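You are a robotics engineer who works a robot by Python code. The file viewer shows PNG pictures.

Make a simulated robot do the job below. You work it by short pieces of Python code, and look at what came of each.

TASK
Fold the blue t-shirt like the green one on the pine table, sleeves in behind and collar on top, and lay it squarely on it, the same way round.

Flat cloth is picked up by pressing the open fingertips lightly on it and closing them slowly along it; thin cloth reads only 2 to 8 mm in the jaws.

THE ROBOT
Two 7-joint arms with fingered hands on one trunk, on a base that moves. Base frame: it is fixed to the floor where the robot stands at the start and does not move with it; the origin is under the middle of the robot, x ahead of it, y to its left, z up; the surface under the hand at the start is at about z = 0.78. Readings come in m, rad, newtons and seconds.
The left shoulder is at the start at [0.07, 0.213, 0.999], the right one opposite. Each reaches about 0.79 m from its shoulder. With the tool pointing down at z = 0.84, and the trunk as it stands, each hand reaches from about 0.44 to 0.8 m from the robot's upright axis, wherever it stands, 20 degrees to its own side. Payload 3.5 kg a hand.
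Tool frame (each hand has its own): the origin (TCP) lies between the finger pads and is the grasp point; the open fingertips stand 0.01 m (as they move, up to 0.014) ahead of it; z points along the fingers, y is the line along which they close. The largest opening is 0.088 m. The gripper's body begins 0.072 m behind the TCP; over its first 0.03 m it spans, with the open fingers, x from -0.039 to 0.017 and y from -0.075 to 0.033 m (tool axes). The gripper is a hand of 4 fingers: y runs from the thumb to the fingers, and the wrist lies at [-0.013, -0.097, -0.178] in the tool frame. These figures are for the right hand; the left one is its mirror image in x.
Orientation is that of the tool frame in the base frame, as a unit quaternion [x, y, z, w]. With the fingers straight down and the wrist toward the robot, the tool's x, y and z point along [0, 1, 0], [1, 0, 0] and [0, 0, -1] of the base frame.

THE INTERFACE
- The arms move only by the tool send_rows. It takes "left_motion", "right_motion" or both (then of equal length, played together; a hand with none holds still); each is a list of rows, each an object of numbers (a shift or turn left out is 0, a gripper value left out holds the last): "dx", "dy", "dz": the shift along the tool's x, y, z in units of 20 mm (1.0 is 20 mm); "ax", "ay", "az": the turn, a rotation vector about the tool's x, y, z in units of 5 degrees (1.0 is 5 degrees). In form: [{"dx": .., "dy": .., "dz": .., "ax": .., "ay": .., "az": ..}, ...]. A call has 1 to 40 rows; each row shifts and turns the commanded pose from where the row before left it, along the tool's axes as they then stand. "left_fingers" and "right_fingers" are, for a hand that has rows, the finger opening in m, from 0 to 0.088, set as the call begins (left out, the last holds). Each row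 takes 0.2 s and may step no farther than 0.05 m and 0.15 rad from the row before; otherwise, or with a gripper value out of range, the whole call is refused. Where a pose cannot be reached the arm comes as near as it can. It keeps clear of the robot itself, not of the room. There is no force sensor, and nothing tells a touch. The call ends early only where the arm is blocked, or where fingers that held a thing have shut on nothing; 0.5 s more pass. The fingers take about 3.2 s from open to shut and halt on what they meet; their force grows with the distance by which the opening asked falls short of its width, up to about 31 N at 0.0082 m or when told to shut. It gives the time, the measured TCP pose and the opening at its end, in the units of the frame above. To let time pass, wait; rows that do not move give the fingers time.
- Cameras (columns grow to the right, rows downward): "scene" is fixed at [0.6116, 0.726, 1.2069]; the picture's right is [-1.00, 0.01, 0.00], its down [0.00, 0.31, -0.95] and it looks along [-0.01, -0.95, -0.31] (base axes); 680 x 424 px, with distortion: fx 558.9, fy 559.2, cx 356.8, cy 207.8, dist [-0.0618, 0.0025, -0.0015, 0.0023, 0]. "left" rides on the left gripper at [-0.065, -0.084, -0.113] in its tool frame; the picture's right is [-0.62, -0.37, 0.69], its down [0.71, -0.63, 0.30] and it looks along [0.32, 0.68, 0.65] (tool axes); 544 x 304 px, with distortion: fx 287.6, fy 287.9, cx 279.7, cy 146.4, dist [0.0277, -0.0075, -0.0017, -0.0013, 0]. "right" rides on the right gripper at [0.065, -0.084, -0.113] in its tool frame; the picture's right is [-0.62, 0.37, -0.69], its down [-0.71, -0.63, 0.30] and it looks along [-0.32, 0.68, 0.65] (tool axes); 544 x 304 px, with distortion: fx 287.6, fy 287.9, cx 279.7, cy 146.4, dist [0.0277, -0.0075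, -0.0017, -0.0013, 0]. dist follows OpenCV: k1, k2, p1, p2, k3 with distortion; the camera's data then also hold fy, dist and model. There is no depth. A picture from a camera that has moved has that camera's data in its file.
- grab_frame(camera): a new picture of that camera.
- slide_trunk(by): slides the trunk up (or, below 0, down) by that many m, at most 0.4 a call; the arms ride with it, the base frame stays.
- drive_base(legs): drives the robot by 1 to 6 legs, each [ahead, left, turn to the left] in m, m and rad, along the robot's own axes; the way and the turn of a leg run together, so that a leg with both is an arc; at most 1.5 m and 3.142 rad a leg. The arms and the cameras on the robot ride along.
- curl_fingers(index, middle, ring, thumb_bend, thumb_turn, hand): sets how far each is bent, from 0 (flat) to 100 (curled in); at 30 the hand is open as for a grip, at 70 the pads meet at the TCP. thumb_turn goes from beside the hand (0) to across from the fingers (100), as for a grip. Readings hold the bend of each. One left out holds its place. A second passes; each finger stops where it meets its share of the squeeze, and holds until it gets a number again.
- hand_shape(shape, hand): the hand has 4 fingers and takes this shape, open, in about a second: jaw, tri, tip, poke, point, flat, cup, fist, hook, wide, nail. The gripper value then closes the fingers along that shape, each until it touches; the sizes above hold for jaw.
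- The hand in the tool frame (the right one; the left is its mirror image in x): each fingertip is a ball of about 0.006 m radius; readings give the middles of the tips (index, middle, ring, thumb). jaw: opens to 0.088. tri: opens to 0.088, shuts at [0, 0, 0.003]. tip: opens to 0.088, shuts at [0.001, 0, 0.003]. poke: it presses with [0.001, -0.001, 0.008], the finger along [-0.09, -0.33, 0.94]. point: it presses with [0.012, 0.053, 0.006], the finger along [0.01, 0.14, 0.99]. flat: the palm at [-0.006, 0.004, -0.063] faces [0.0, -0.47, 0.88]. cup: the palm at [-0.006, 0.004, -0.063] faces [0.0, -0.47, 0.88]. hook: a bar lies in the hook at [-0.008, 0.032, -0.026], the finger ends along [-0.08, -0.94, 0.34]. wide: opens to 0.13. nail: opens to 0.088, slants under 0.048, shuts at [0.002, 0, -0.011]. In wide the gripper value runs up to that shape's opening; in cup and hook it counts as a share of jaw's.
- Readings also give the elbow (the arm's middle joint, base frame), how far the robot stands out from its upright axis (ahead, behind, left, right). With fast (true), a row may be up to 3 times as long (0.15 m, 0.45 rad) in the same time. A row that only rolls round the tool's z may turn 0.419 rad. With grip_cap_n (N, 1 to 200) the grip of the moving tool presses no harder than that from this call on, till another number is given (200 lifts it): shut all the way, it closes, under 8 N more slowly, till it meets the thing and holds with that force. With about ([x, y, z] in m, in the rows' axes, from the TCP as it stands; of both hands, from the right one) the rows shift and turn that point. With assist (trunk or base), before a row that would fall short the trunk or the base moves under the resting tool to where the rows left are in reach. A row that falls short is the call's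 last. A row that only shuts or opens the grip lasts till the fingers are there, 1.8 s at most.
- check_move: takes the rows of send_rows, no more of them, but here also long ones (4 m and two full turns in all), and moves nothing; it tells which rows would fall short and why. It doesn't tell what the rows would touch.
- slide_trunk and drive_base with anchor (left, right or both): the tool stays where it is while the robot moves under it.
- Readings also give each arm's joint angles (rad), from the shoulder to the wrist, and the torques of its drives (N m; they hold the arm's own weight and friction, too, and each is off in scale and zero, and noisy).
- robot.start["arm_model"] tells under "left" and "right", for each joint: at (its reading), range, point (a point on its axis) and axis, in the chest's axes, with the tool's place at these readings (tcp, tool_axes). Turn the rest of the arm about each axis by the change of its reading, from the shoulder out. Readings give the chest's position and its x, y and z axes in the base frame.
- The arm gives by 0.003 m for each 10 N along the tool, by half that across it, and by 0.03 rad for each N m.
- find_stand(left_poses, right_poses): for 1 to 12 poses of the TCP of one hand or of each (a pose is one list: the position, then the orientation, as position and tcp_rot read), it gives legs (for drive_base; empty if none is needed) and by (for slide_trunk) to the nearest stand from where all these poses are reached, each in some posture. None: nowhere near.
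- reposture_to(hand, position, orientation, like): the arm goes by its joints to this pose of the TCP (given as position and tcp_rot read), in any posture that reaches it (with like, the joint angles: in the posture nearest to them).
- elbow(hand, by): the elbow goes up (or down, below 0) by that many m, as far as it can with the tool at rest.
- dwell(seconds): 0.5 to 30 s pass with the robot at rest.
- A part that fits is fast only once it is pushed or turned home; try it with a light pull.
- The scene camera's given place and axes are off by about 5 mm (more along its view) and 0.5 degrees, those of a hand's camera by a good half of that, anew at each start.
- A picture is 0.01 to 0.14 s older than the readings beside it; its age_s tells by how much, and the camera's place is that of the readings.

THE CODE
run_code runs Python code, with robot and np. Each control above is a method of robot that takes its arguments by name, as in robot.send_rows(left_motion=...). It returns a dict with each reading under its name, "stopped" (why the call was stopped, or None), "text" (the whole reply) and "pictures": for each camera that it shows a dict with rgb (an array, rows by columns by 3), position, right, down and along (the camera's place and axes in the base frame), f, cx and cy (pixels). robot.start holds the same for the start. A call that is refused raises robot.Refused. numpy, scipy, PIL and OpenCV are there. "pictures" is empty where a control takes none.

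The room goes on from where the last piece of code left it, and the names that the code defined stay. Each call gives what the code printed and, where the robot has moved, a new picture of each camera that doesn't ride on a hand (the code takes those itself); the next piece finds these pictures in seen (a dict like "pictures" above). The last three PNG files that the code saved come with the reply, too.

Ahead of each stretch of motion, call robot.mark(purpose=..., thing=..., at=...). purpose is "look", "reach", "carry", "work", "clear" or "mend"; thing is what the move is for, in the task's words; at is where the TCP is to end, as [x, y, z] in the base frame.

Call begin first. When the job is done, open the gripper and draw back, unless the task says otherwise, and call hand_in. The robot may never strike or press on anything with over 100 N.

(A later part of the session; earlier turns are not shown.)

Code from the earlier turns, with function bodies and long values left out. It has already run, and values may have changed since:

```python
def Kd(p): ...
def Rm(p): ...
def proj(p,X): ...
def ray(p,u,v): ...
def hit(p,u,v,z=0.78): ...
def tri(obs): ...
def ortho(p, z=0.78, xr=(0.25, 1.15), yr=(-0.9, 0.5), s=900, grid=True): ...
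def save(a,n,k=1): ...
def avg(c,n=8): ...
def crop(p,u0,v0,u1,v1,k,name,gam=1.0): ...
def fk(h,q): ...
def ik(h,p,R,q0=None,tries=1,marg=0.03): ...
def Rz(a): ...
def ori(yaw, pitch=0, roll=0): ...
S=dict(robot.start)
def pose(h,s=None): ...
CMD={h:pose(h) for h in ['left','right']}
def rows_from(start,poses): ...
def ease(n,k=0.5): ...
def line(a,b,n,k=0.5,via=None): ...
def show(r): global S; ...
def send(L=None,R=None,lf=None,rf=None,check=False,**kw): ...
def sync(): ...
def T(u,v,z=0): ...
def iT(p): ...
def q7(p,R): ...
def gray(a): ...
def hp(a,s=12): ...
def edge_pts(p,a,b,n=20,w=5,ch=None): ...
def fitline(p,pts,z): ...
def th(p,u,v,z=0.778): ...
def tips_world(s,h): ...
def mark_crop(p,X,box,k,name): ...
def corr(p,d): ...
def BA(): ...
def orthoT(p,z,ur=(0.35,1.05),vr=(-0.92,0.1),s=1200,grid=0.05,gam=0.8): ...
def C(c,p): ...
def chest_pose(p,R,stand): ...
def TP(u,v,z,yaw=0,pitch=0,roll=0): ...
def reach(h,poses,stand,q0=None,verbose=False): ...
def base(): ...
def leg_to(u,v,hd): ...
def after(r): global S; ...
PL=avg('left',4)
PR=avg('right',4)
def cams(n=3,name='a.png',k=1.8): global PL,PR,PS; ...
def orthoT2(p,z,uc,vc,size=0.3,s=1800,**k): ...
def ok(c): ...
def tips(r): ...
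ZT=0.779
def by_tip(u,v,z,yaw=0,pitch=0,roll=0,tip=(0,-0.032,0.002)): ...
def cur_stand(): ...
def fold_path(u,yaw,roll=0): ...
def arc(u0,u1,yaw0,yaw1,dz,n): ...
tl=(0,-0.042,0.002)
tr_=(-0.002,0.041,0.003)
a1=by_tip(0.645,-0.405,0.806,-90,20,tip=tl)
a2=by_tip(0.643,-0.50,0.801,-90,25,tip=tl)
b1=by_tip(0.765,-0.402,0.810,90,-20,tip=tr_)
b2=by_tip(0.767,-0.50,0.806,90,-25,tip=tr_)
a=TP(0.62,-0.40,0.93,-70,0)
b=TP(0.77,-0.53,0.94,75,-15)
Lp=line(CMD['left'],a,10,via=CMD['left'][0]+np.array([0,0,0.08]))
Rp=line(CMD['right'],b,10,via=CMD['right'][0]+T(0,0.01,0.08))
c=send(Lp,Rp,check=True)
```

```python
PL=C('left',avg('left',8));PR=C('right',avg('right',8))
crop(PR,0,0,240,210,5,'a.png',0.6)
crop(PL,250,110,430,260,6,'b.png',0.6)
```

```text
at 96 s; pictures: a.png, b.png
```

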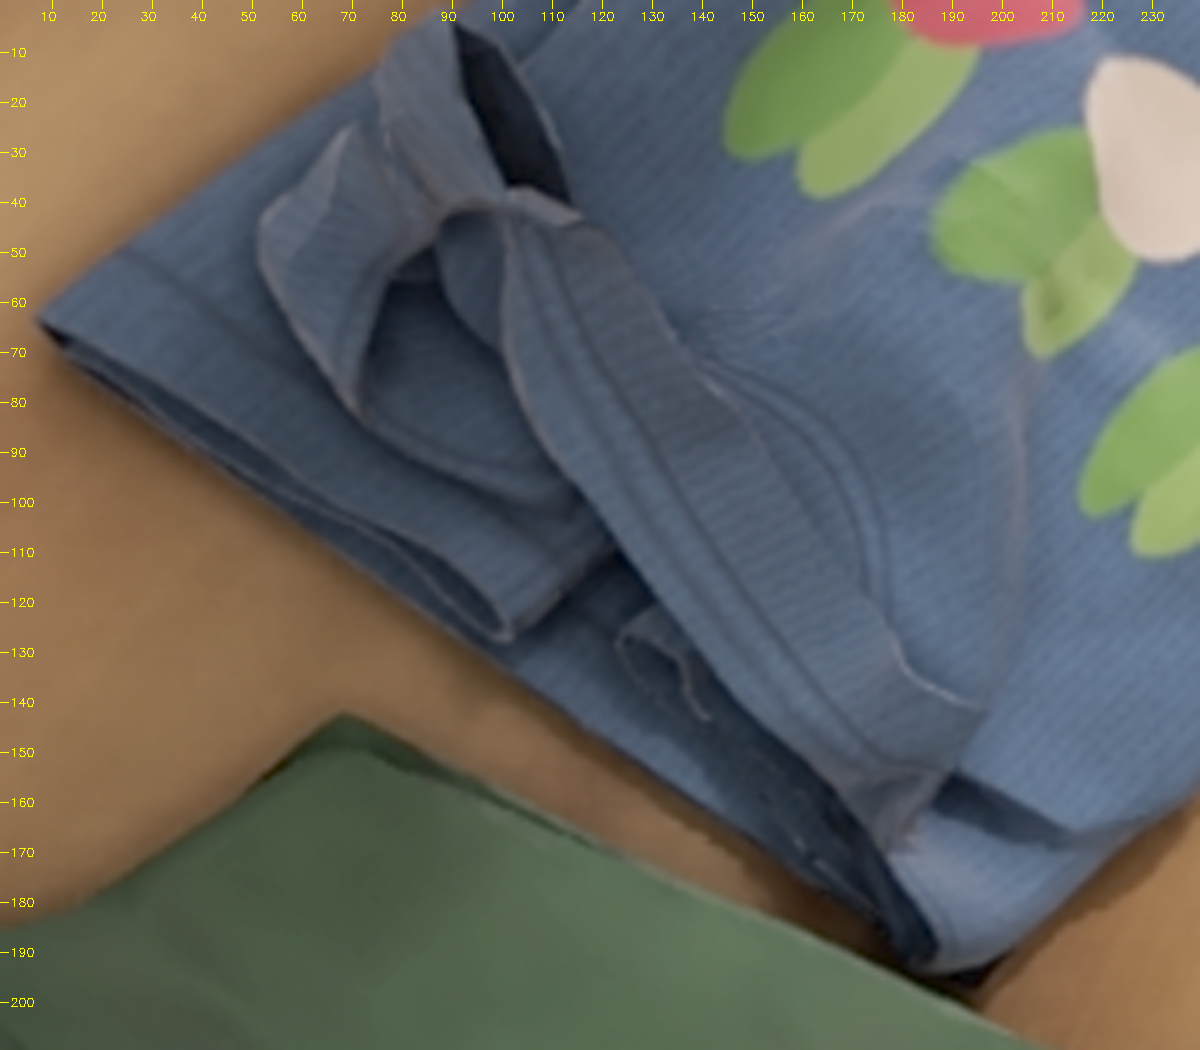

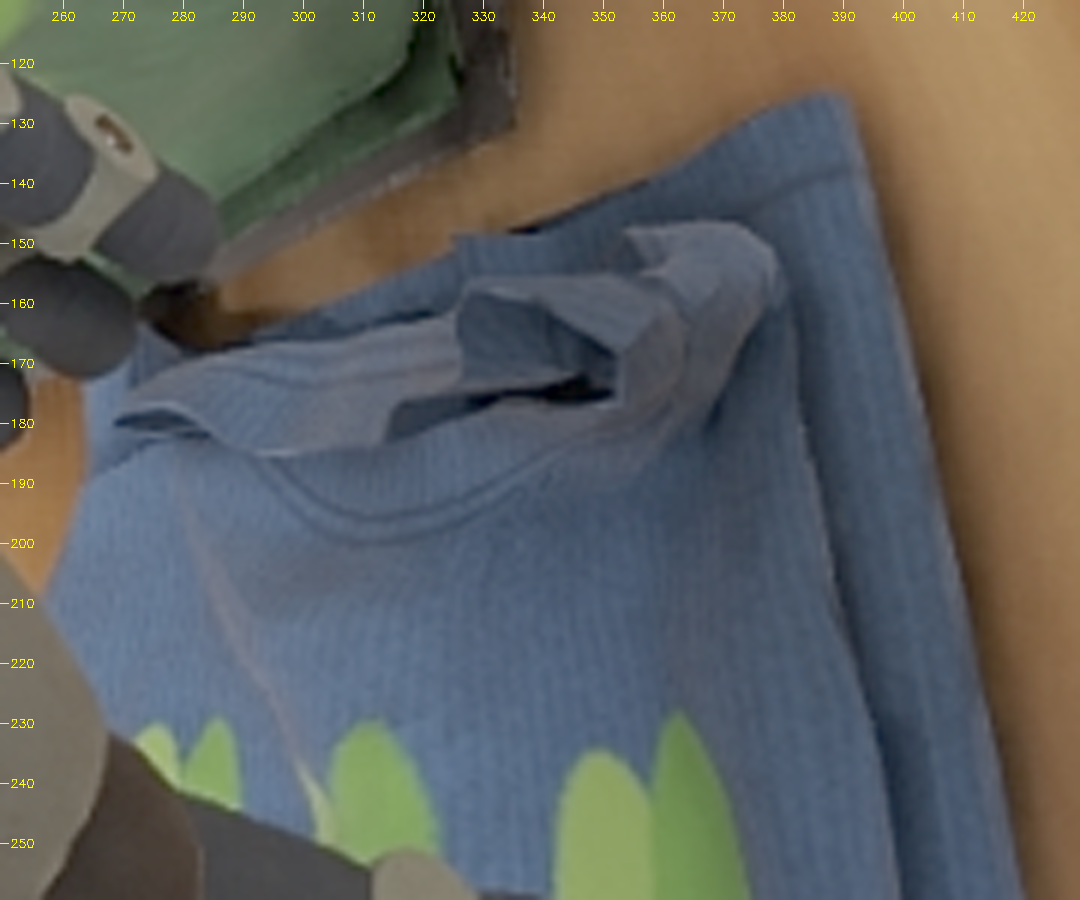

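```python
def tt(*o):
    X,e=tri(o); return iT(X).round(4),np.round(e,4)
print('hem near corner',tt((PR,7.5,64),(PL,390,126)))
print('near flap corner',tt((PR,101,127),(PL,325,149)))
print('far collar tip',tt((PR,197,141),(PL,269,180)),tt((PR,197,141),(PS,208,251)))
print('near collar tip',tt((PR,91,5),(PL,352,175)))
print('white root',tt((PR,255,10),(PS,230.5,299)),'red root',tt((PR,284,47.5),(PS,196.5,300)))
print('leaf',tt((PR,221,108),(PS,203,274)),tt((PR,150,31),(PL,363,229)))
for uv in [(105,135),(125,150),(145,165),(165,180)]: print('hem base edge',iT(hit(PR,*uv,z=0.782)).round(4))
for uv in [(165,323.5),(200,323),(230,321.5),(260,319.5),(288,316.5)]: print('fold bottom',iT(hit(PS,*uv,z=0.784)).round(4))
for uv in [(306,78),(297,55),(275,25),(257,2)]: print('fold top edge',iT(hit(PR,*uv,z=0.80)).round(4))
save(orthoT(PS,ZT+0.02,(0.55,0.92),(-0.6,-0.2),2400),'a.png')
```

```text
hem near corner (array([ 0.6044, -0.501 ,  0.7784]), array([0.005, 0.005]))
near flap corner (array([ 0.6795, -0.5113,  0.7867]), array([0.0043, 0.0043]))
far collar tip (array([ 0.7455, -0.4905,  0.8206]), array([0.0059, 0.0059])) (array([ 0.748 , -0.4883,  0.8263]), array([0.0011, 0.0011]))
near collar tip (array([ 0.6328, -0.4454,  0.8327]), array([0.0024, 0.0024]))
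white root (array([ 0.7353, -0.3172,  0.8097]), array([0.0033, 0.0033])) red root (array([ 0.7854, -0.3302,  0.8107]), array([0.0029, 0.0029]))
leaf (array([ 0.7608, -0.4387,  0.8038]), array([0.0017, 0.0017])) (array([ 0.6638, -0.4106,  0.7863]), array([0.0064, 0.0064]))
hem base edge [ 0.6887 -0.5123  0.782 ]
hem base edge [ 0.7082 -0.5158  0.782 ]
hem base edge [ 0.7289 -0.5195  0.782 ]
hem base edge [ 0.751  -0.5234  0.782 ]
fold bottom [ 0.8331 -0.319   0.784 ]
fold bottom [ 0.7822 -0.3031  0.784 ]
fold bottom [ 0.7382 -0.2926  0.784 ]
fold bottom [ 0.6936 -0.2835  0.784 ]
fold bottom [ 0.6507 -0.2783  0.784 ]
fold top edge [ 0.8371 -0.3331  0.8   ]
fold top edge [ 0.8123 -0.315   0.8   ]
fold top edge [ 0.7693 -0.3038  0.8   ]
fold top edge [ 0.7377 -0.2971  0.8   ]
at 96 s; pictures: a.png
```

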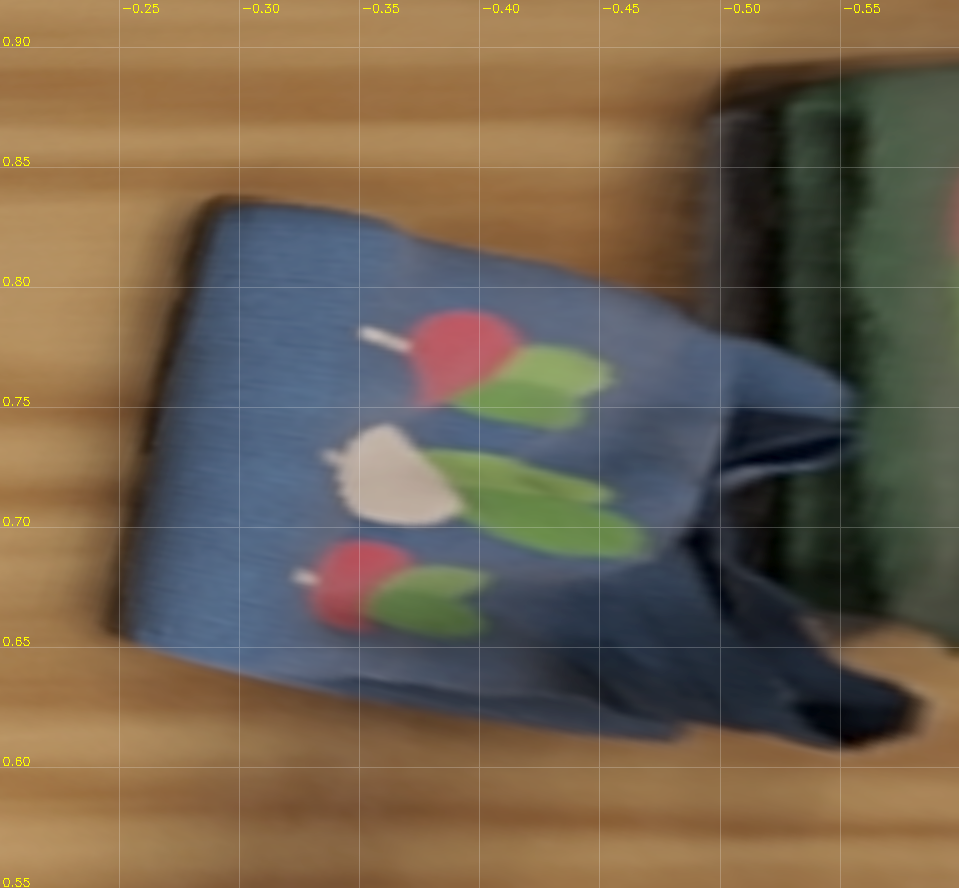

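```python
print('base',cur_stand())
def carry_paths(lyaw0,lp_end=0,n=5):
    # packet frame: centre c, axis yaw a; left at +d, right at -d
    out_l=[];out_r=[]
    c0=np.array([0.719,-0.395]); c1=np.array([0.785,-0.637]); d=0.072
    for t,z in [(0,0.79),(0,0.90),(0.33,0.91),(0.66,0.91),(1,0.90),(1,0.83)]:
        c=c0+(c1-c0)*t; a=78*(1-t); e=np.array([np.cos(np.radians(a)),np.sin(np.radians(a))])
        out_l.append(TP(*(c+d*e),z,lyaw0-78*t,lp_end*t)); out_r.append(TP(*(c-d*e),z,a))
    return out_l,out_r
np.random.seed(0)
for (u,v) in [(0.234,-0.238),(0.262,-0.25)]:
  for hd in [-25,-35,-45]:
    st=(u,v,hd,1.1)
    for ly,lp in [(-12,0),(-12,12),(3,10)]:
        l,r_=carry_paths(ly,lp); print(st,ly,lp,reach('left',l,st),reach('right',r_,st) if lp==0 else '')
```

```text
base (np.float64(0.23417232711056424), np.float64(-0.23820774801761357), np.float64(-0.20591386311742), 1.0992)
(0.234, -0.238, -25, 1.1) -12 0 [0, 0, 0, 0, 60, 66] [0, 0, 0, 0, 0, 0]
(0.234, -0.238, -25, 1.1) -12 12 [0, 0, 0, 0, 45, 53] 
(0.234, -0.238, -25, 1.1) 3 10 [0, 0, 0, 0, 30, 38] 
(0.234, -0.238, -35, 1.1) -12 0 [0, 0, 0, 0, 31, 36] [0, 0, 0, 0, 0, 0]
(0.234, -0.238, -35, 1.1) -12 12 [0, 0, 0, 0, 15, 23] 
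(0.234, -0.238, -35, 1.1) 3 10 [0, 0, 0, 0, 0, 7] 
(0.234, -0.238, -45, 1.1) -12 0 [0, 0, 0, 0, 3, 8] [11, 0, 0, 0, 0, 0]
(0.234, -0.238, -45, 1.1) -12 12 [0, 0, 0, 0, 0, 0] 
(0.234, -0.238, -45, 1.1) 3 10 [0, 0, 0, 0, 0, 0] 
(0.262, -0.25, -25, 1.1) -12 0 [0, 0, 0, 0, 39, 44] [0, 0, 0, 0, 0, 0]
(0.262, -0.25, -25, 1.1) -12 12 [0, 0, 0, 0, 23, 30] 
(0.262, -0.25, -25, 1.1) 3 10 [0, 0, 0, 0, 8, 16] 
(0.262, -0.25, -35, 1.1) -12 0 [0, 0, 0, 0, 10, 15] [0, 0, 0, 0, 0, 0]
(0.262, -0.25, -35, 1.1) -12 12 [0, 0, 0, 0, 0, 1] 
(0.262, -0.25, -35, 1.1) 3 10 [0, 0, 0, 0, 0, 0] 
(0.262, -0.25, -45, 1.1) -12 0 [0, 8, 0, 0, 0, 0] [0, 0, 0, 0, 0, 0]
(0.262, -0.25, -45, 1.1) -12 12 [0, 8, 0, 0, 0, 0] 
(0.262, -0.25, -45, 1.1) 3 10 [0, 0, 0, 0, 0, 0]
at 96 s; pictures: none, as the robot has not moved
```

```python
a=TP(0.737,-0.314,0.86,-5); b=TP(0.701,-0.479,0.86,78)
Lp=line(CMD['left'],a,11,via=T(0.68,-0.32,0.92)); Rp=line(CMD['right'],b,11,via=T(0.73,-0.51,0.92))
c=send(Lp,Rp,check=True); print(c['text'].split('\n')[0])
if ok(c):
    robot.mark(purpose='reach',thing='the two ends of the folded blue t-shirt',at=[float(x) for x in T(0.701,-0.479,0.79)])
    r=send(Lp,Rp,lf=0.038,rf=0.045)
    cams()
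    save(np.hstack([orthoT2(PL,ZT+.02,0.74,-0.38,0.3,1900),orthoT2(PR,ZT+.006,0.70,-0.46,0.3,1900)]),'b.png')
    # clearance of the base's arc from the table leg and the cool box
    l=leg_to(0.258,-0.25,-36); b0=base(); 
    for t in [0.25,0.5,0.75,1]:
        th_=l[2]*t; a_=b0[2]+th_/2; d=np.array([[np.cos(a_),-np.sin(a_)],[np.sin(a_),np.cos(a_)]])@np.array(l[:2])*t*np.sinc(th_/2/np.pi)
        x=iT(np.r_[b0[:2]+d,0]); print(x.round(3),'leg',np.hypot(x[0]-0.468,x[1]+0.04).round(3),'box',(x[1]+0.54).round(3))
```

```text
every row is in reach
t 98.4 stopped None base [0.3, -0.1469, 0.335] chest z 1.0992 out [0.56, 0.26, 0.27, 0.48]
left [ 0.7978 -0.0513  0.8612] err mm [-1.7  0.1  1.2] rot err [ 0.3 -0.2 -0. ] w 0.0384 q [2.061, -0.171, 0.995, 1.635, 0.983, 0.204, 0.154] tq [13.37, 2.95, 3.81, -2.54, 0.13, 0.45, -0.05]
right [ 0.819  -0.2192  0.8607] err mm [-1.3 -0.2  0.7] rot err [0.2 0.1 0.1] w 0.0448 q [2.342, 0.742, 0.239, 1.801, 0.047, -0.609, -1.756] tq [11.93, -4.46, 4.12, -2.27, -0.8, -0.17, -0.06]
[ 0.241 -0.24   0.   ] leg 0.303 box 0.3
[ 0.247 -0.242  0.   ] leg 0.3 box 0.298
[ 0.253 -0.246  0.   ] leg 0.298 box 0.294
[ 0.258 -0.25   0.   ] leg 0.297 box 0.29
at 98 s; pictures: scene, a.png, b.png
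```

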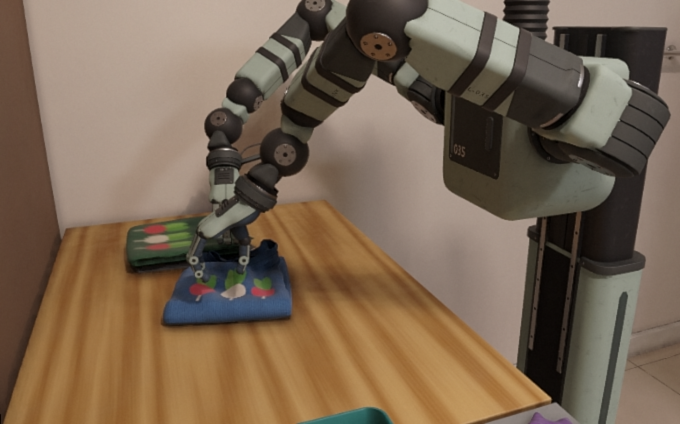

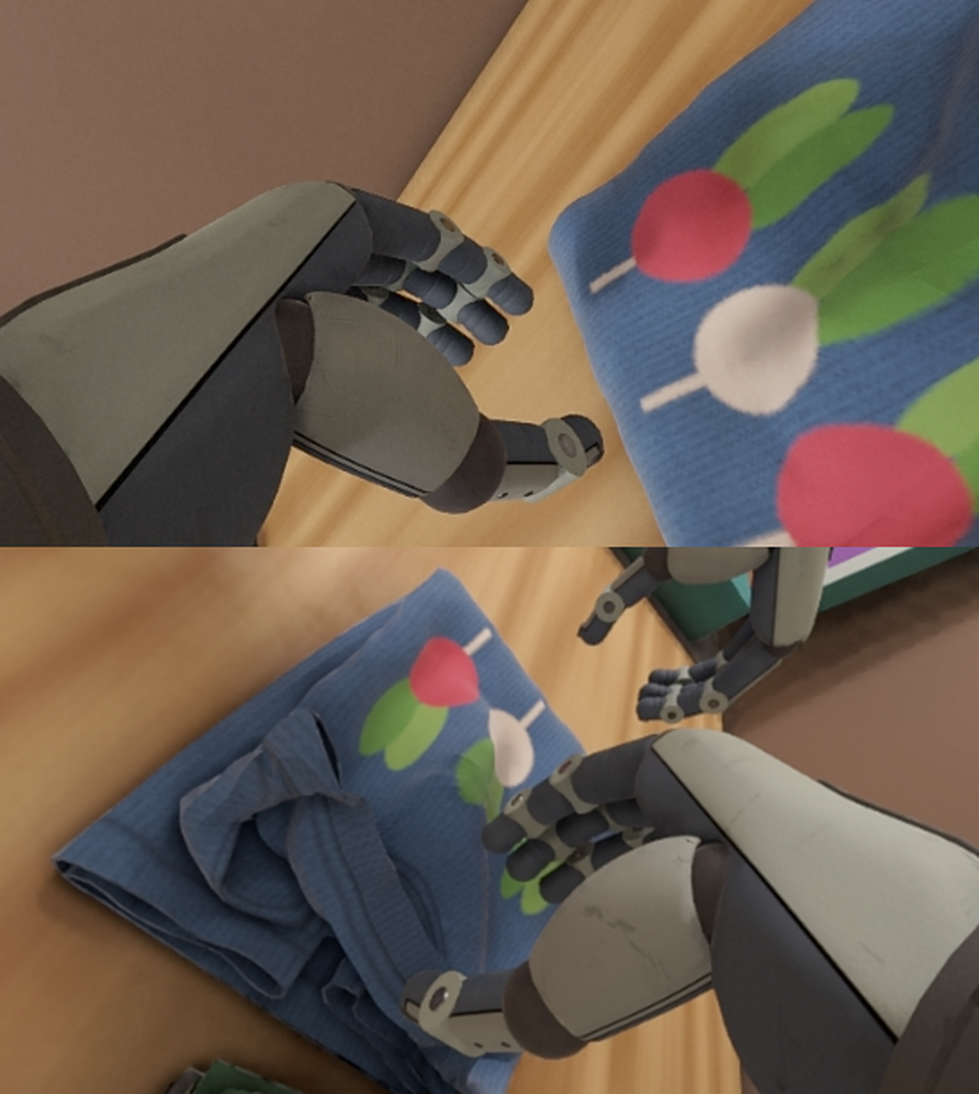

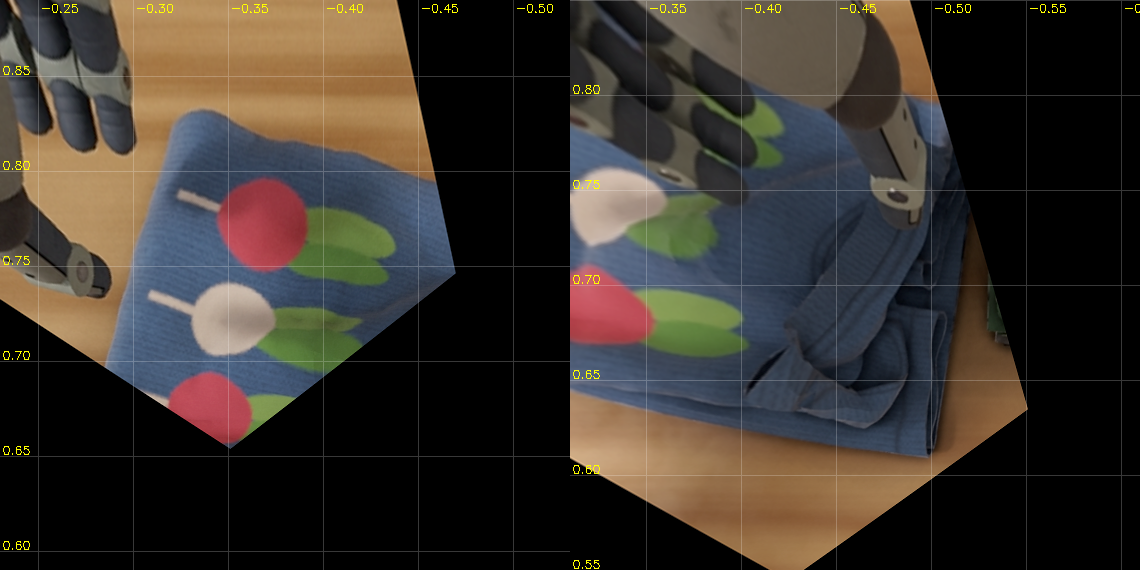

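```python
old={h:pose(h) for h in CMD}
r=robot.drive_base(legs=[leg_to(0.258,-0.249,-36)],anchor='both'); after(r)
for h in CMD: print(h,'moved',((pose(h)[0]-old[h][0])*1000).round(1),iT(pose(h)[0]).round(4),r[h+'_elbow'])
cams()
save(np.hstack([orthoT2(PL,ZT+.02,0.74,-0.38,0.3,1900),orthoT2(PR,ZT+.006,0.70,-0.46,0.3,1900)]),'b.png')
```

```text
t 104.1 stopped None base [0.3273, -0.151, -0.297] chest z 1.0982 out [0.6, 0.26, 0.4, 0.27]
left [ 0.7986 -0.0539  0.8612] err mm [0. 0. 0.] rot err [0. 0. 0.] w 0.0384 q [2.271, 0.466, 0.702, 2.379, 1.211, 0.403, 0.709] tq [10.98, -1.55, 3.07, -1.05, 0.56, 0.28, -0.07]
right [ 0.8187 -0.2219  0.8609] err mm [0. 0. 0.] rot err [0. 0. 0.] w 0.0448 q [1.943, -0.045, 0.688, 1.208, -0.042, -0.878, -1.614] tq [15.67, 1.39, 3.99, -3.28, -0.68, 0.07, 0.0]
base in table frame [ 0.259 -0.251  0.   ] -36.416846515385444
left moved [ 0.8 -2.6  0. ] [ 0.7354 -0.3161  0.8612] [0.701, 0.076, 1.256]
right moved [-0.3 -2.7  0.2] [ 0.6985 -0.4812  0.8609] [0.6069, -0.4291, 1.1839]
at 104 s; pictures: scene, a.png, b.png
```

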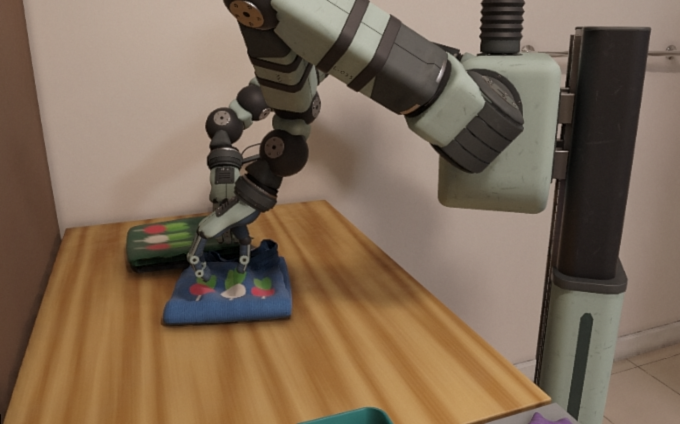

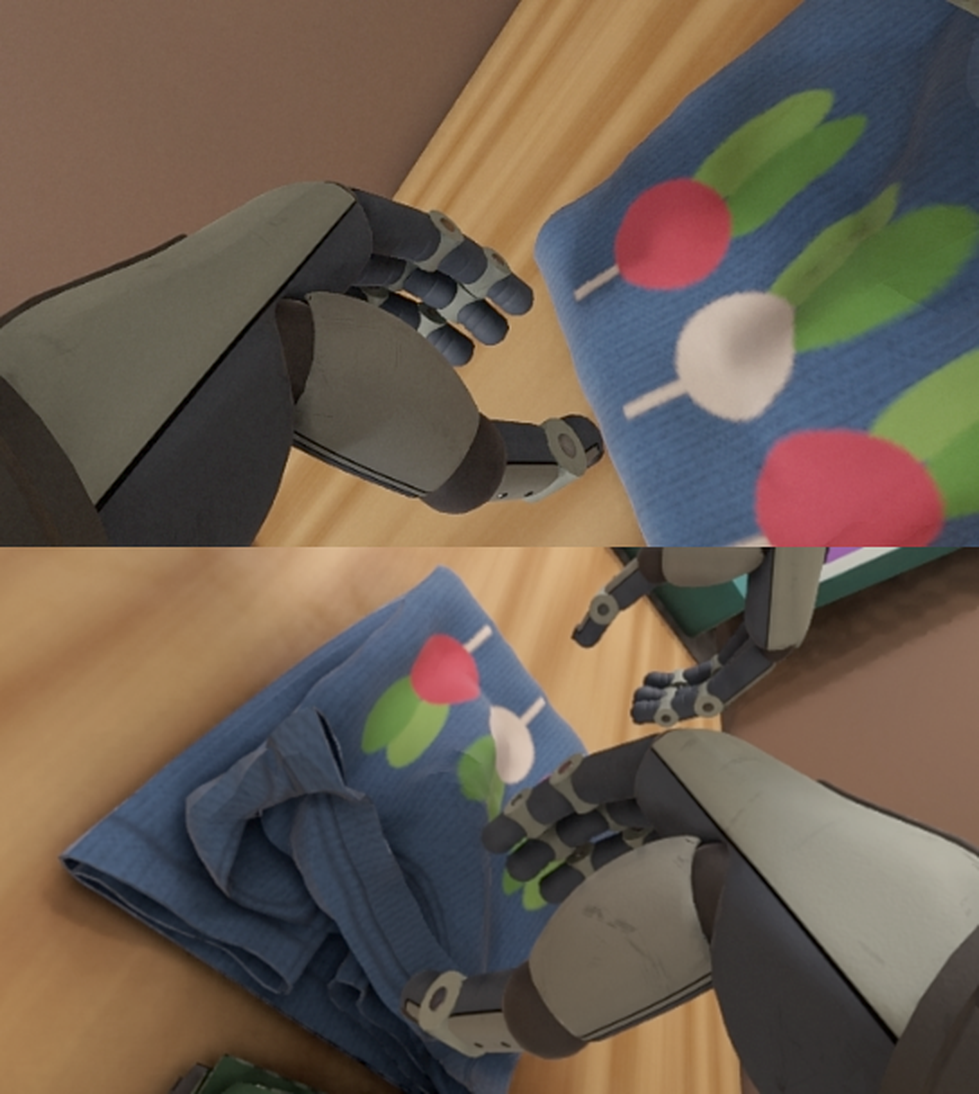

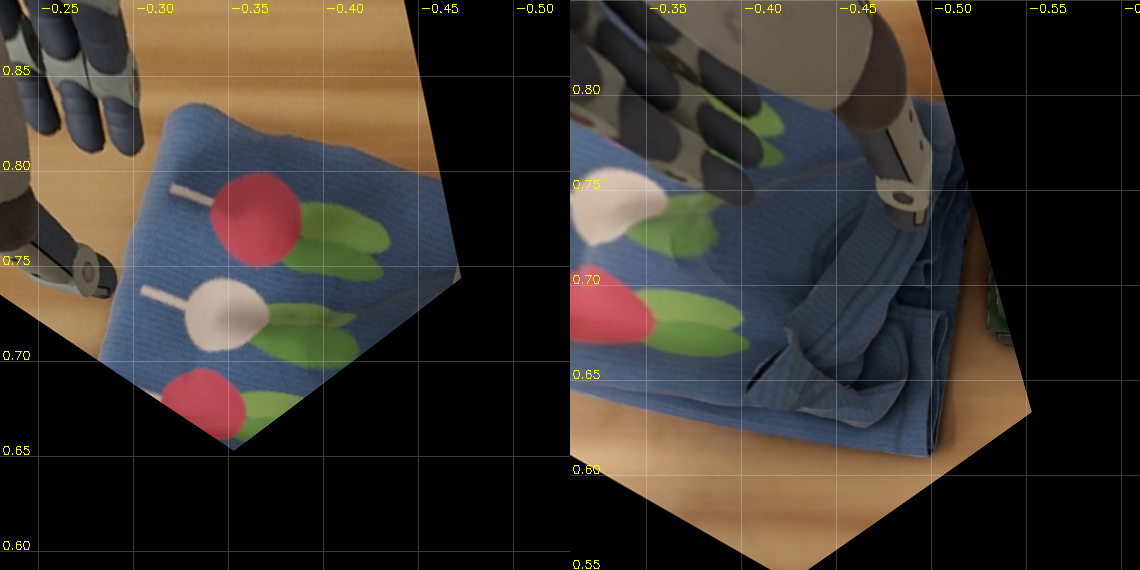

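```python
gl=TP(0.736,-0.317,0.7885,-5); gr=TP(0.701,-0.477,0.791,78)
def hammock(c,a,d,zl,zr,lyaw,lp=0,ryaw=None):
    e=np.array([np.cos(np.radians(a)),np.sin(np.radians(a))]); c=np.array(c)
    return TP(*(c+d*e),zl,lyaw,lp),TP(*(c-d*e),zr,a if ryaw is None else ryaw)
c0=np.array([0.721,-0.3853]); c1=np.array([0.793,-0.637]); d0=0.070
K=[(gl,gr),hammock(c0,77.6,d0,0.79,0.793,-5),hammock(c0,77.6,d0,0.89,0.893,-5)]
for t in np.linspace(0.125,1,8): K.append(hammock(c0+(c1-c0)*t,77.6*(1-t),d0,0.90,0.903,-5-73*t,10*t))
K.append(hammock(c1,0,d0,0.825,0.825,-78,10))
K.append((K[-1][0],TP(0.63,-0.637,0.83,0,-15)))
c=send([k[0] for k in K],[k[1] for k in K],check=True); print(c['text'].split('\n')[:2])
if ok(c):
    r=send(line(CMD['left'],gl,7,via=T(0.736,-0.317,0.82)),line(CMD['right'],gr,7,via=T(0.701,-0.477,0.82))); tips(r)
    cams()
    crop(PS,150,220,320,350,7,'c.png',0.7)
```

```text
['every row is in reach', 'left fingertips at the last pose, as now bent (base frame): [[1.034, -0.34, 0.827], [1.046, -0.333, 0.827], [1.058, -0.326, 0.83], [1.012, -0.295, 0.819]]']
t 106.0 stopped None base [0.3273, -0.151, -0.297] chest z 1.0987 out [0.59, 0.26, 0.38, 0.27]
left [ 0.7997 -0.0554  0.7934] err mm [ 0.2 -0.9  4.9] rot err [-0.1 -0.5  0.1] w 0.039 q [2.04, 0.384, 0.62, 2.267, 1.152, 0.599, 0.763] tq [7.92, -0.98, 1.71, 0.22, -0.29, -0.55, -0.05]
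right [ 0.8199 -0.2156  0.7978] err mm [0.3 1.5 6.8] rot err [ 0.8 -0.4  0.2] w 0.0448 q [1.78, -0.101, 0.63, 1.094, -0.086, -0.834, -1.667] tq [10.13, 0.61, 0.5, -1.57, 0.83, 0.26, -0.18]
left tips z tool [0.0032, 0.0026, -0.0001, 0.0019] y [0.024, 0.025, 0.0265, -0.0261] bend [53.0, 53.0, 52.0, 51.0, 100.0]
right tips z tool [0.0032, 0.0022, -0.0006, 0.0017] y [0.0274, 0.0287, 0.0292, -0.0289] bend [50.0, 51.0, 49.0, 50.0, 100.0]
at 106 s; pictures: scene, a.png, c.png
```

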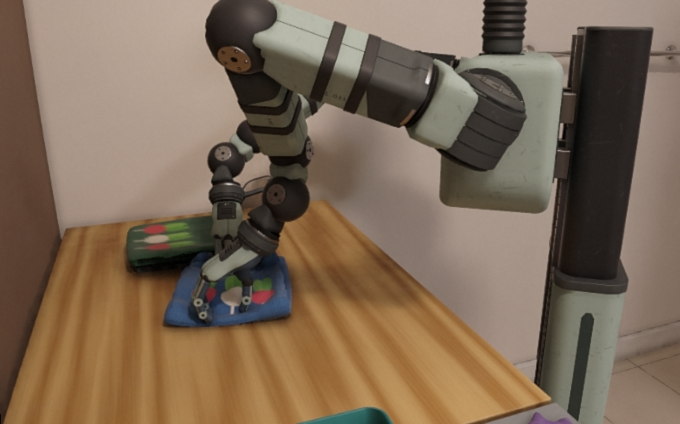

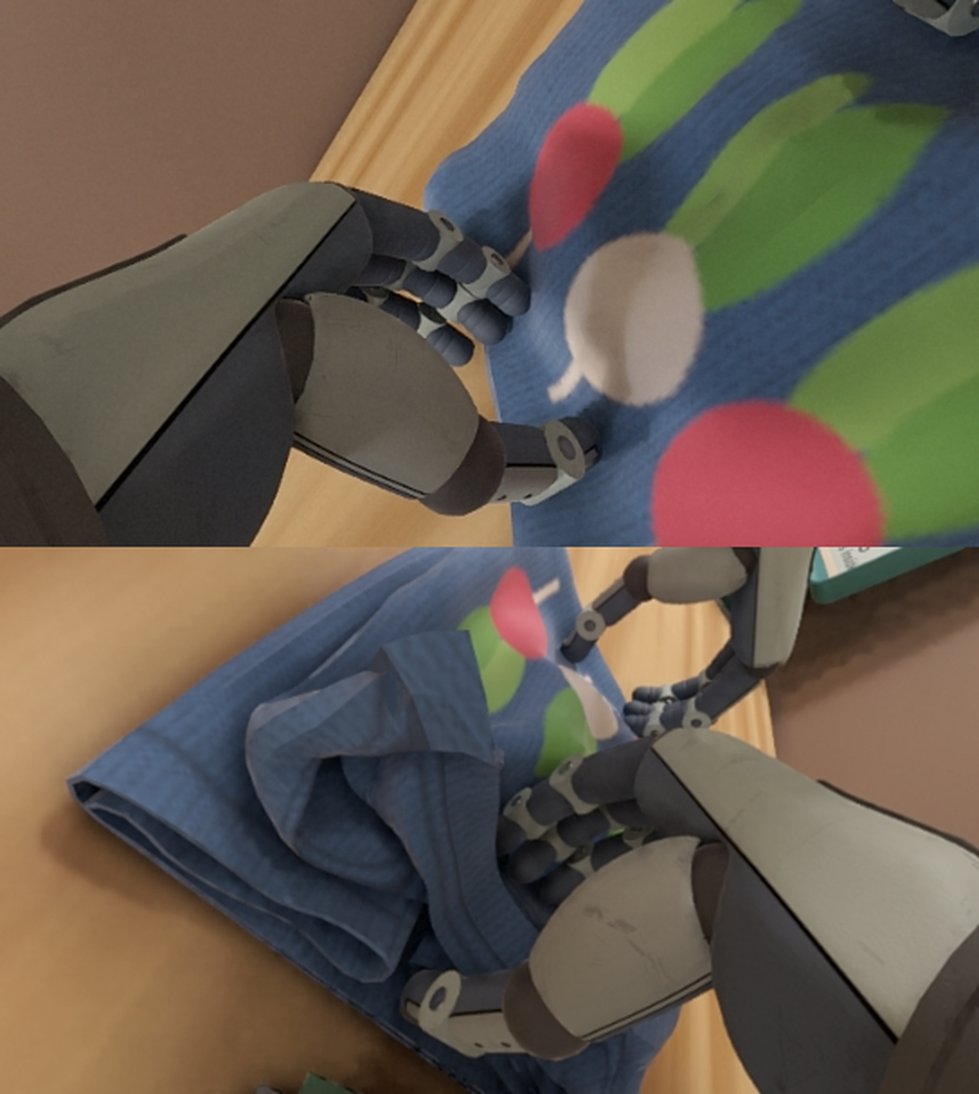

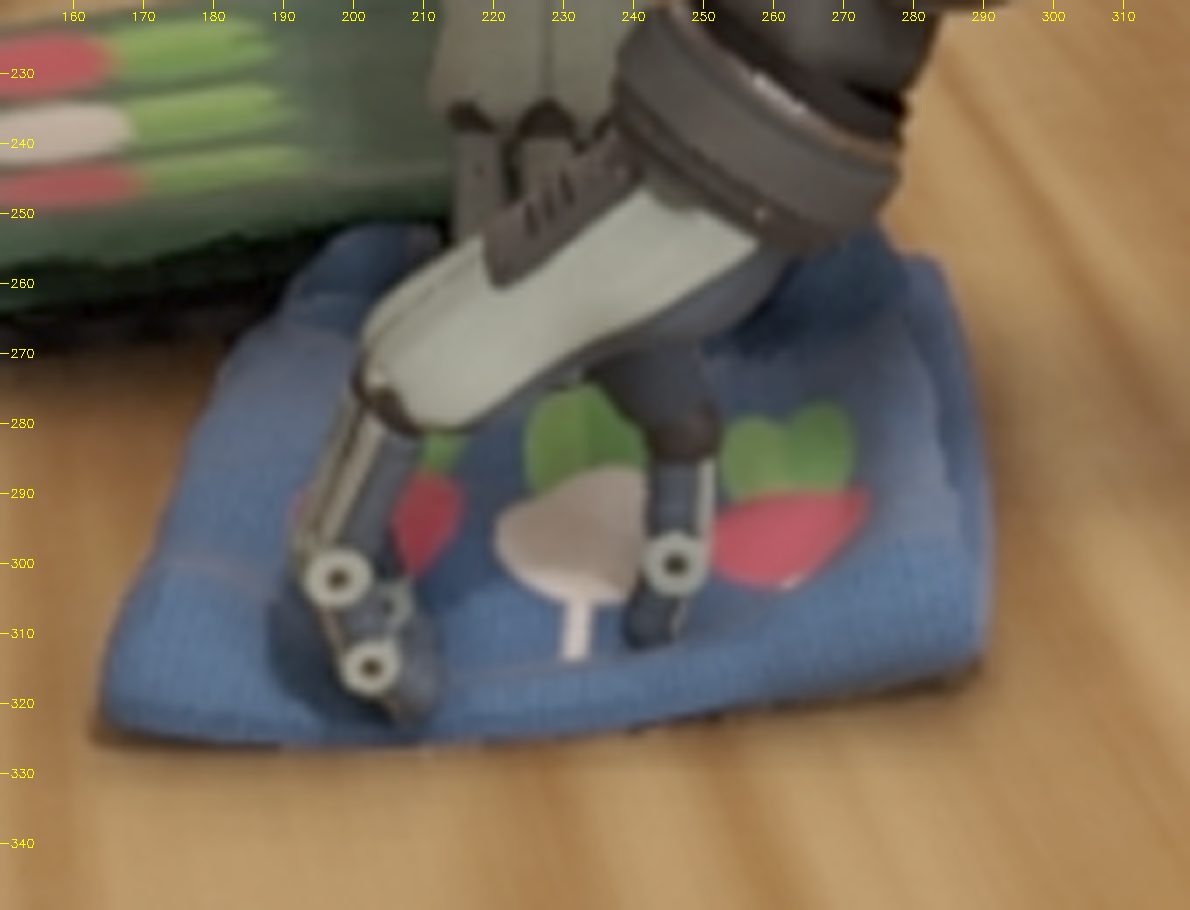

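```python
robot.mark(purpose='carry',thing='the folded blue t-shirt',at=[float(x) for x in T(0.723,-0.637,0.83)])
e=np.array([np.cos(np.radians(78)),np.sin(np.radians(78))])
f=[min(1,(i+1)/8) for i in range(11)]
Lp=[TP(0.736,-0.317,0.7905,-5) for x in f]
Rp=[TP(0.701+0.022*x*e[0],-0.477+0.022*x*e[1],0.793,78,3) for x in f]
r=send(Lp,Rp,lf=0.0,rf=0.0); tips(r)
cams(name='b.png')
a=TP(0.736,-0.317,0.85,-5); b=TP(0.7056,-0.4555,0.853,78,3)
r=send(line(CMD['left'],a,7),line(CMD['right'],b,7)); tips(r)
cams()
crop(PS,140,180,330,350,6,'c.png',0.7)
```

```text
t 108.7 stopped None base [0.3273, -0.151, -0.297] chest z 1.0983 out [0.59, 0.26, 0.38, 0.27]
left [ 0.8001 -0.0555  0.7935] err mm [ 0.6 -1.   3. ] rot err [-0.  -0.4  0.1] w 0.0 q [2.046, 0.384, 0.62, 2.269, 1.154, 0.593, 0.766] tq [9.37, -1.01, 2.19, 0.2, -0.09, -0.08, -0.05]
right [ 0.8178 -0.1955  0.7978] err mm [ 1.  -0.2  4.8] rot err [ 0.  -0.3  0. ] w 0.0003 q [1.763, -0.113, 0.66, 1.089, -0.098, -0.822, -1.644] tq [12.11, 0.09, 1.65, -1.63, 0.19, 0.2, -0.11]
left tips z tool [0.0044, 0.0036, -0.0009, 0.0033] y [0.0056, 0.0016, -0.0008, -0.0069] bend [68.0, 71.0, 72.0, 71.0, 100.0]
right tips z tool [0.0038, 0.0019, 0.0012, 0.003] y [0.0024, 0.0039, 0.0011, -0.0105] bend [70.0, 71.0, 71.0, 67.0, 100.0]
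t 114.9 stopped None base [0.3273, -0.151, -0.297] chest z 1.0986 out [0.59, 0.26, 0.4, 0.27]
left [ 0.7991 -0.0565  0.8497] err mm [-0.4 -2.  -0.3] rot err [ 0.2 -0.1  0.1] w 0.0 q [2.227, 0.435, 0.691, 2.361, 1.21, 0.431, 0.75] tq [10.36, -1.63, 2.82, -1.35, 0.64, 0.3, -0.03]
right [ 0.8165 -0.1973  0.8522] err mm [-0.3 -2.  -0.8] rot err [-0.1  0.1 -0.1] w 0.0 q [1.899, -0.073, 0.7, 1.183, -0.091, -0.853, -1.581] tq [16.13, 1.75, 4.09, -3.14, -0.7, 0.01, -0.06]
left tips z tool [0.0044, 0.0039, -0.0009, 0.0033] y [0.0056, -0.0009, -0.0008, -0.0069] bend [68.0, 71.0, 72.0, 72.0, 100.0]
right tips z tool [0.0038, 0.0026, 0.0002, 0.0026] y [0.0024, 0.0054, -0.0008, -0.0105] bend [70.0, 70.0, 72.0, 68.0, 100.0]
at 119 s; pictures: scene, b.png, a.png, c.png
```

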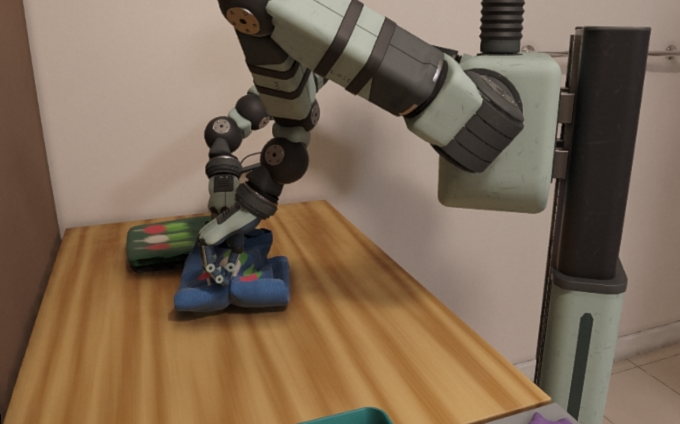

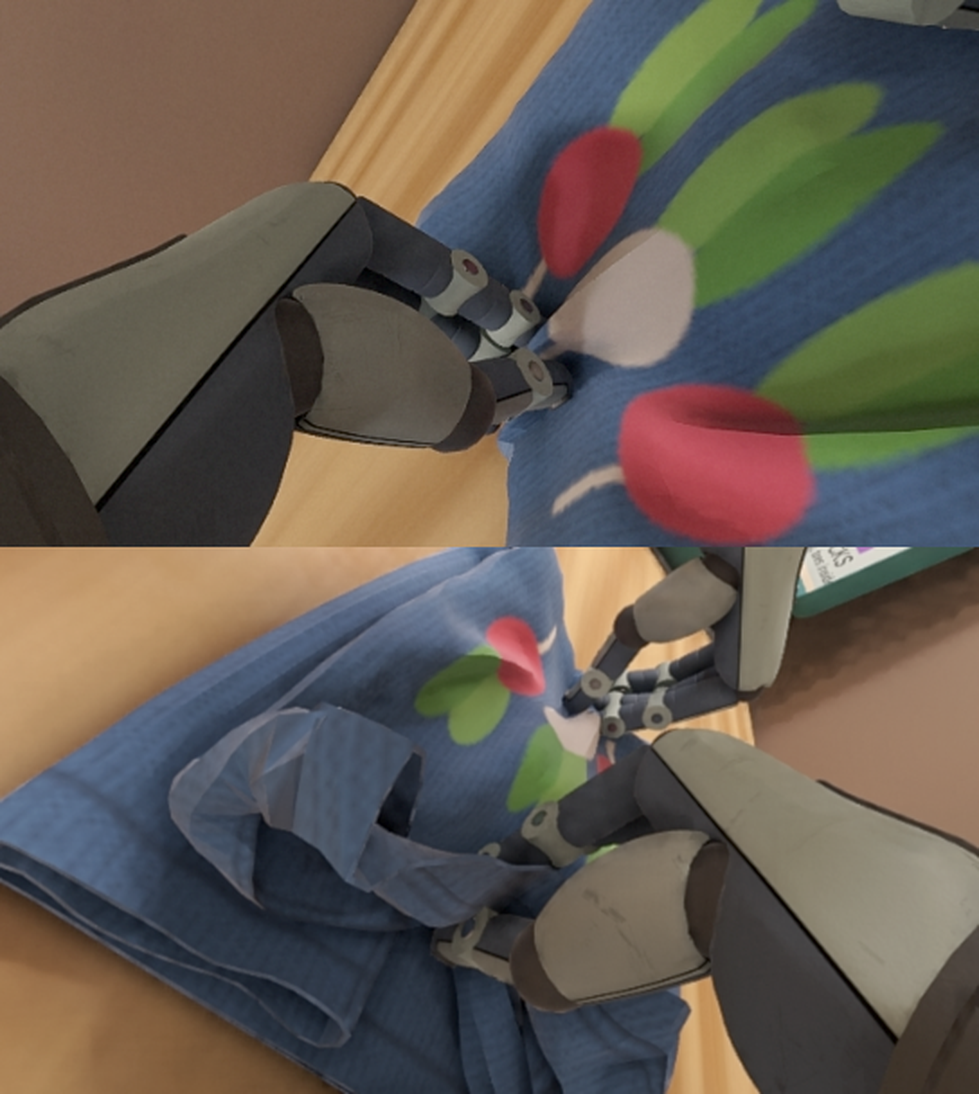

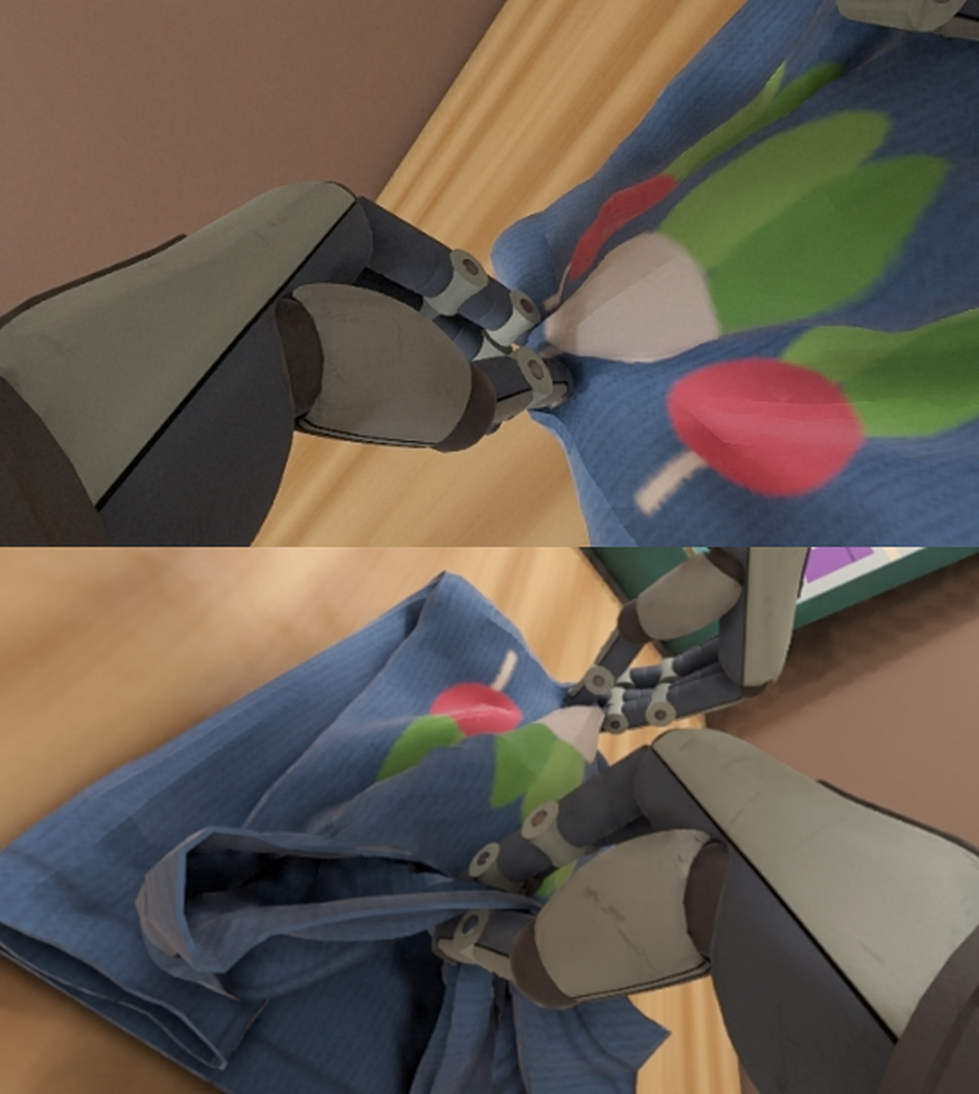

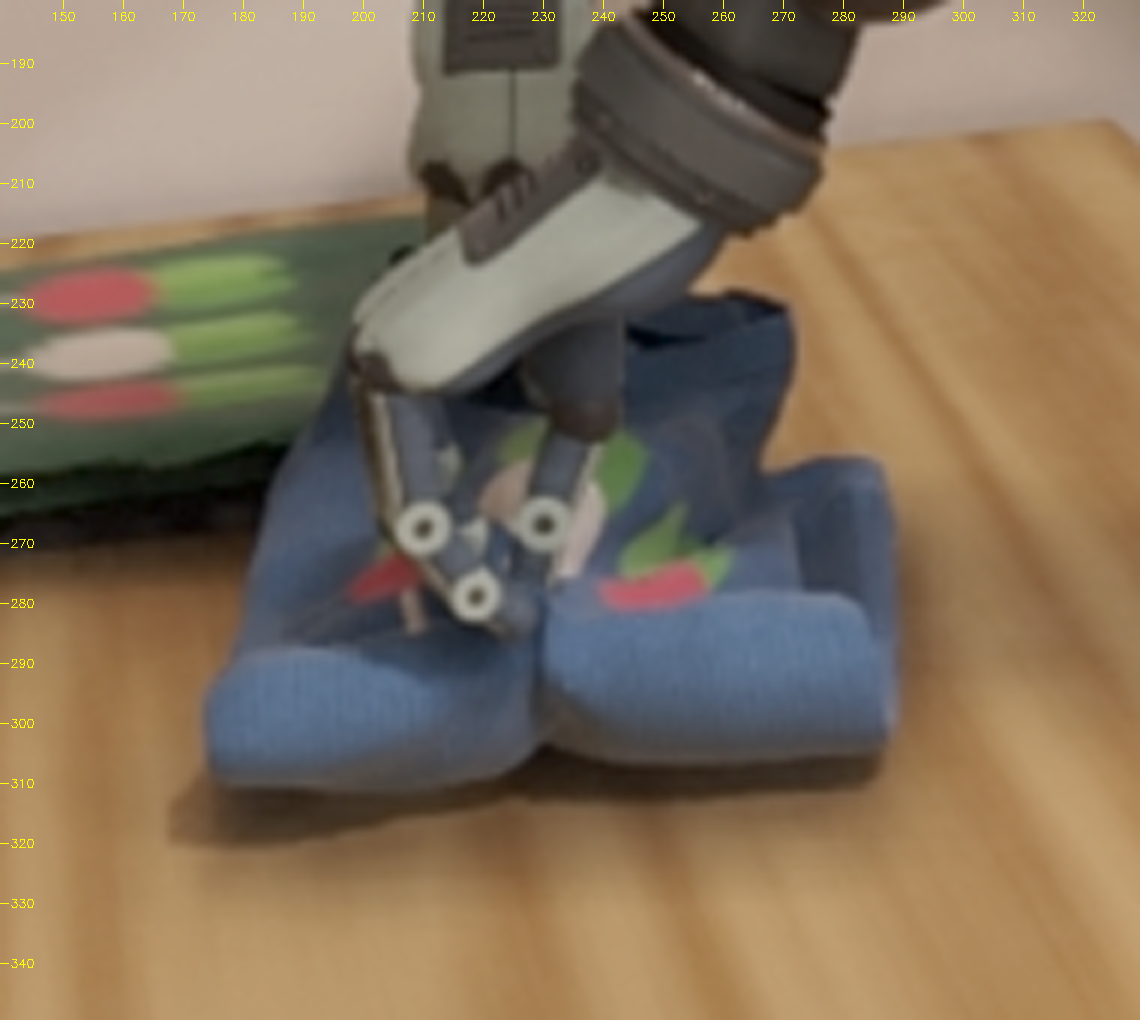

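```python
robot.mark(purpose='mend',thing='the hem of the folded blue t-shirt',at=[float(x) for x in T(0.70,-0.485,0.79)])
a=TP(0.736,-0.317,0.803,-5); b=TP(0.7056,-0.4555,0.812,78,3)
r=send(line(CMD['left'],a,5),line(CMD['right'],b,5))
b2=TP(0.7056,-0.4555,0.815,78,3); b3=TP(0.699,-0.486,0.845,78,6)
r=send(R=line(b,b2,5)+line(b2,b3,6,via=T(0.704,-0.46,0.845)),rf=0.034); tips(r)
cams()
crop(PS,140,180,330,350,6,'c.png',0.7)
save(orthoT2(PR,ZT+.006,0.70,-0.47,0.24,3600,grid=0.02,gam=0.6),'b.png')
```

```text
t 121.4 stopped None base [0.3273, -0.151, -0.297] chest z 1.0986 out [0.59, 0.26, 0.38, 0.27]
left [ 0.799  -0.0564  0.8028] err mm [-0.5 -1.9 -0.2] rot err [-0.1 -0.1  0.1] w 0.0 q [2.077, 0.386, 0.634, 2.295, 1.168, 0.564, 0.778] tq [10.84, -1.47, 2.7, -0.41, 0.57, 0.24, 0.01]
right [ 0.8164 -0.1974  0.8118] err mm [-0.4 -2.1 -0.2] rot err [-0.2  0.  -0.2] w 0.0 q [1.808, -0.101, 0.658, 1.134, -0.112, -0.82, -1.616] tq [15.86, 1.47, 3.72, -2.93, -0.78, 0.02, -0.05]
t 125.1 stopped None base [0.3273, -0.151, -0.297] chest z 1.0986 out [0.61, 0.26, 0.38, 0.28]
left [ 0.7988 -0.0565  0.803 ] err mm [-0.7 -2.   0. ] rot err [ 0.  -0.2  0.1] w 0.0 q [2.077, 0.386, 0.634, 2.295, 1.168, 0.564, 0.778] tq [11.33, -1.24, 2.75, -0.31, 0.51, 0.27, -0.04]
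right [ 0.8208 -0.2288  0.845 ] err mm [ 0.1 -2.6  0. ] rot err [-0.1 -0.3 -0.2] w 0.0355 q [1.859, 0.002, 0.668, 1.166, -0.159, -0.895, -1.618] tq [16.49, 0.36, 3.82, -3.39, -0.7, 0.0, -0.03]
left tips z tool [0.0044, 0.0039, -0.0009, 0.0033] y [0.0056, -0.0009, -0.0008, -0.0069] bend [68.0, 71.0, 72.0, 72.0, 100.0]
right tips z tool [0.0038, 0.0031, 0.0004, 0.0022] y [0.0228, 0.0231, 0.0229, -0.0247] bend [55.0, 55.0, 55.0, 53.0, 100.0]
at 125 s; pictures: scene, a.png, c.png, b.png
```

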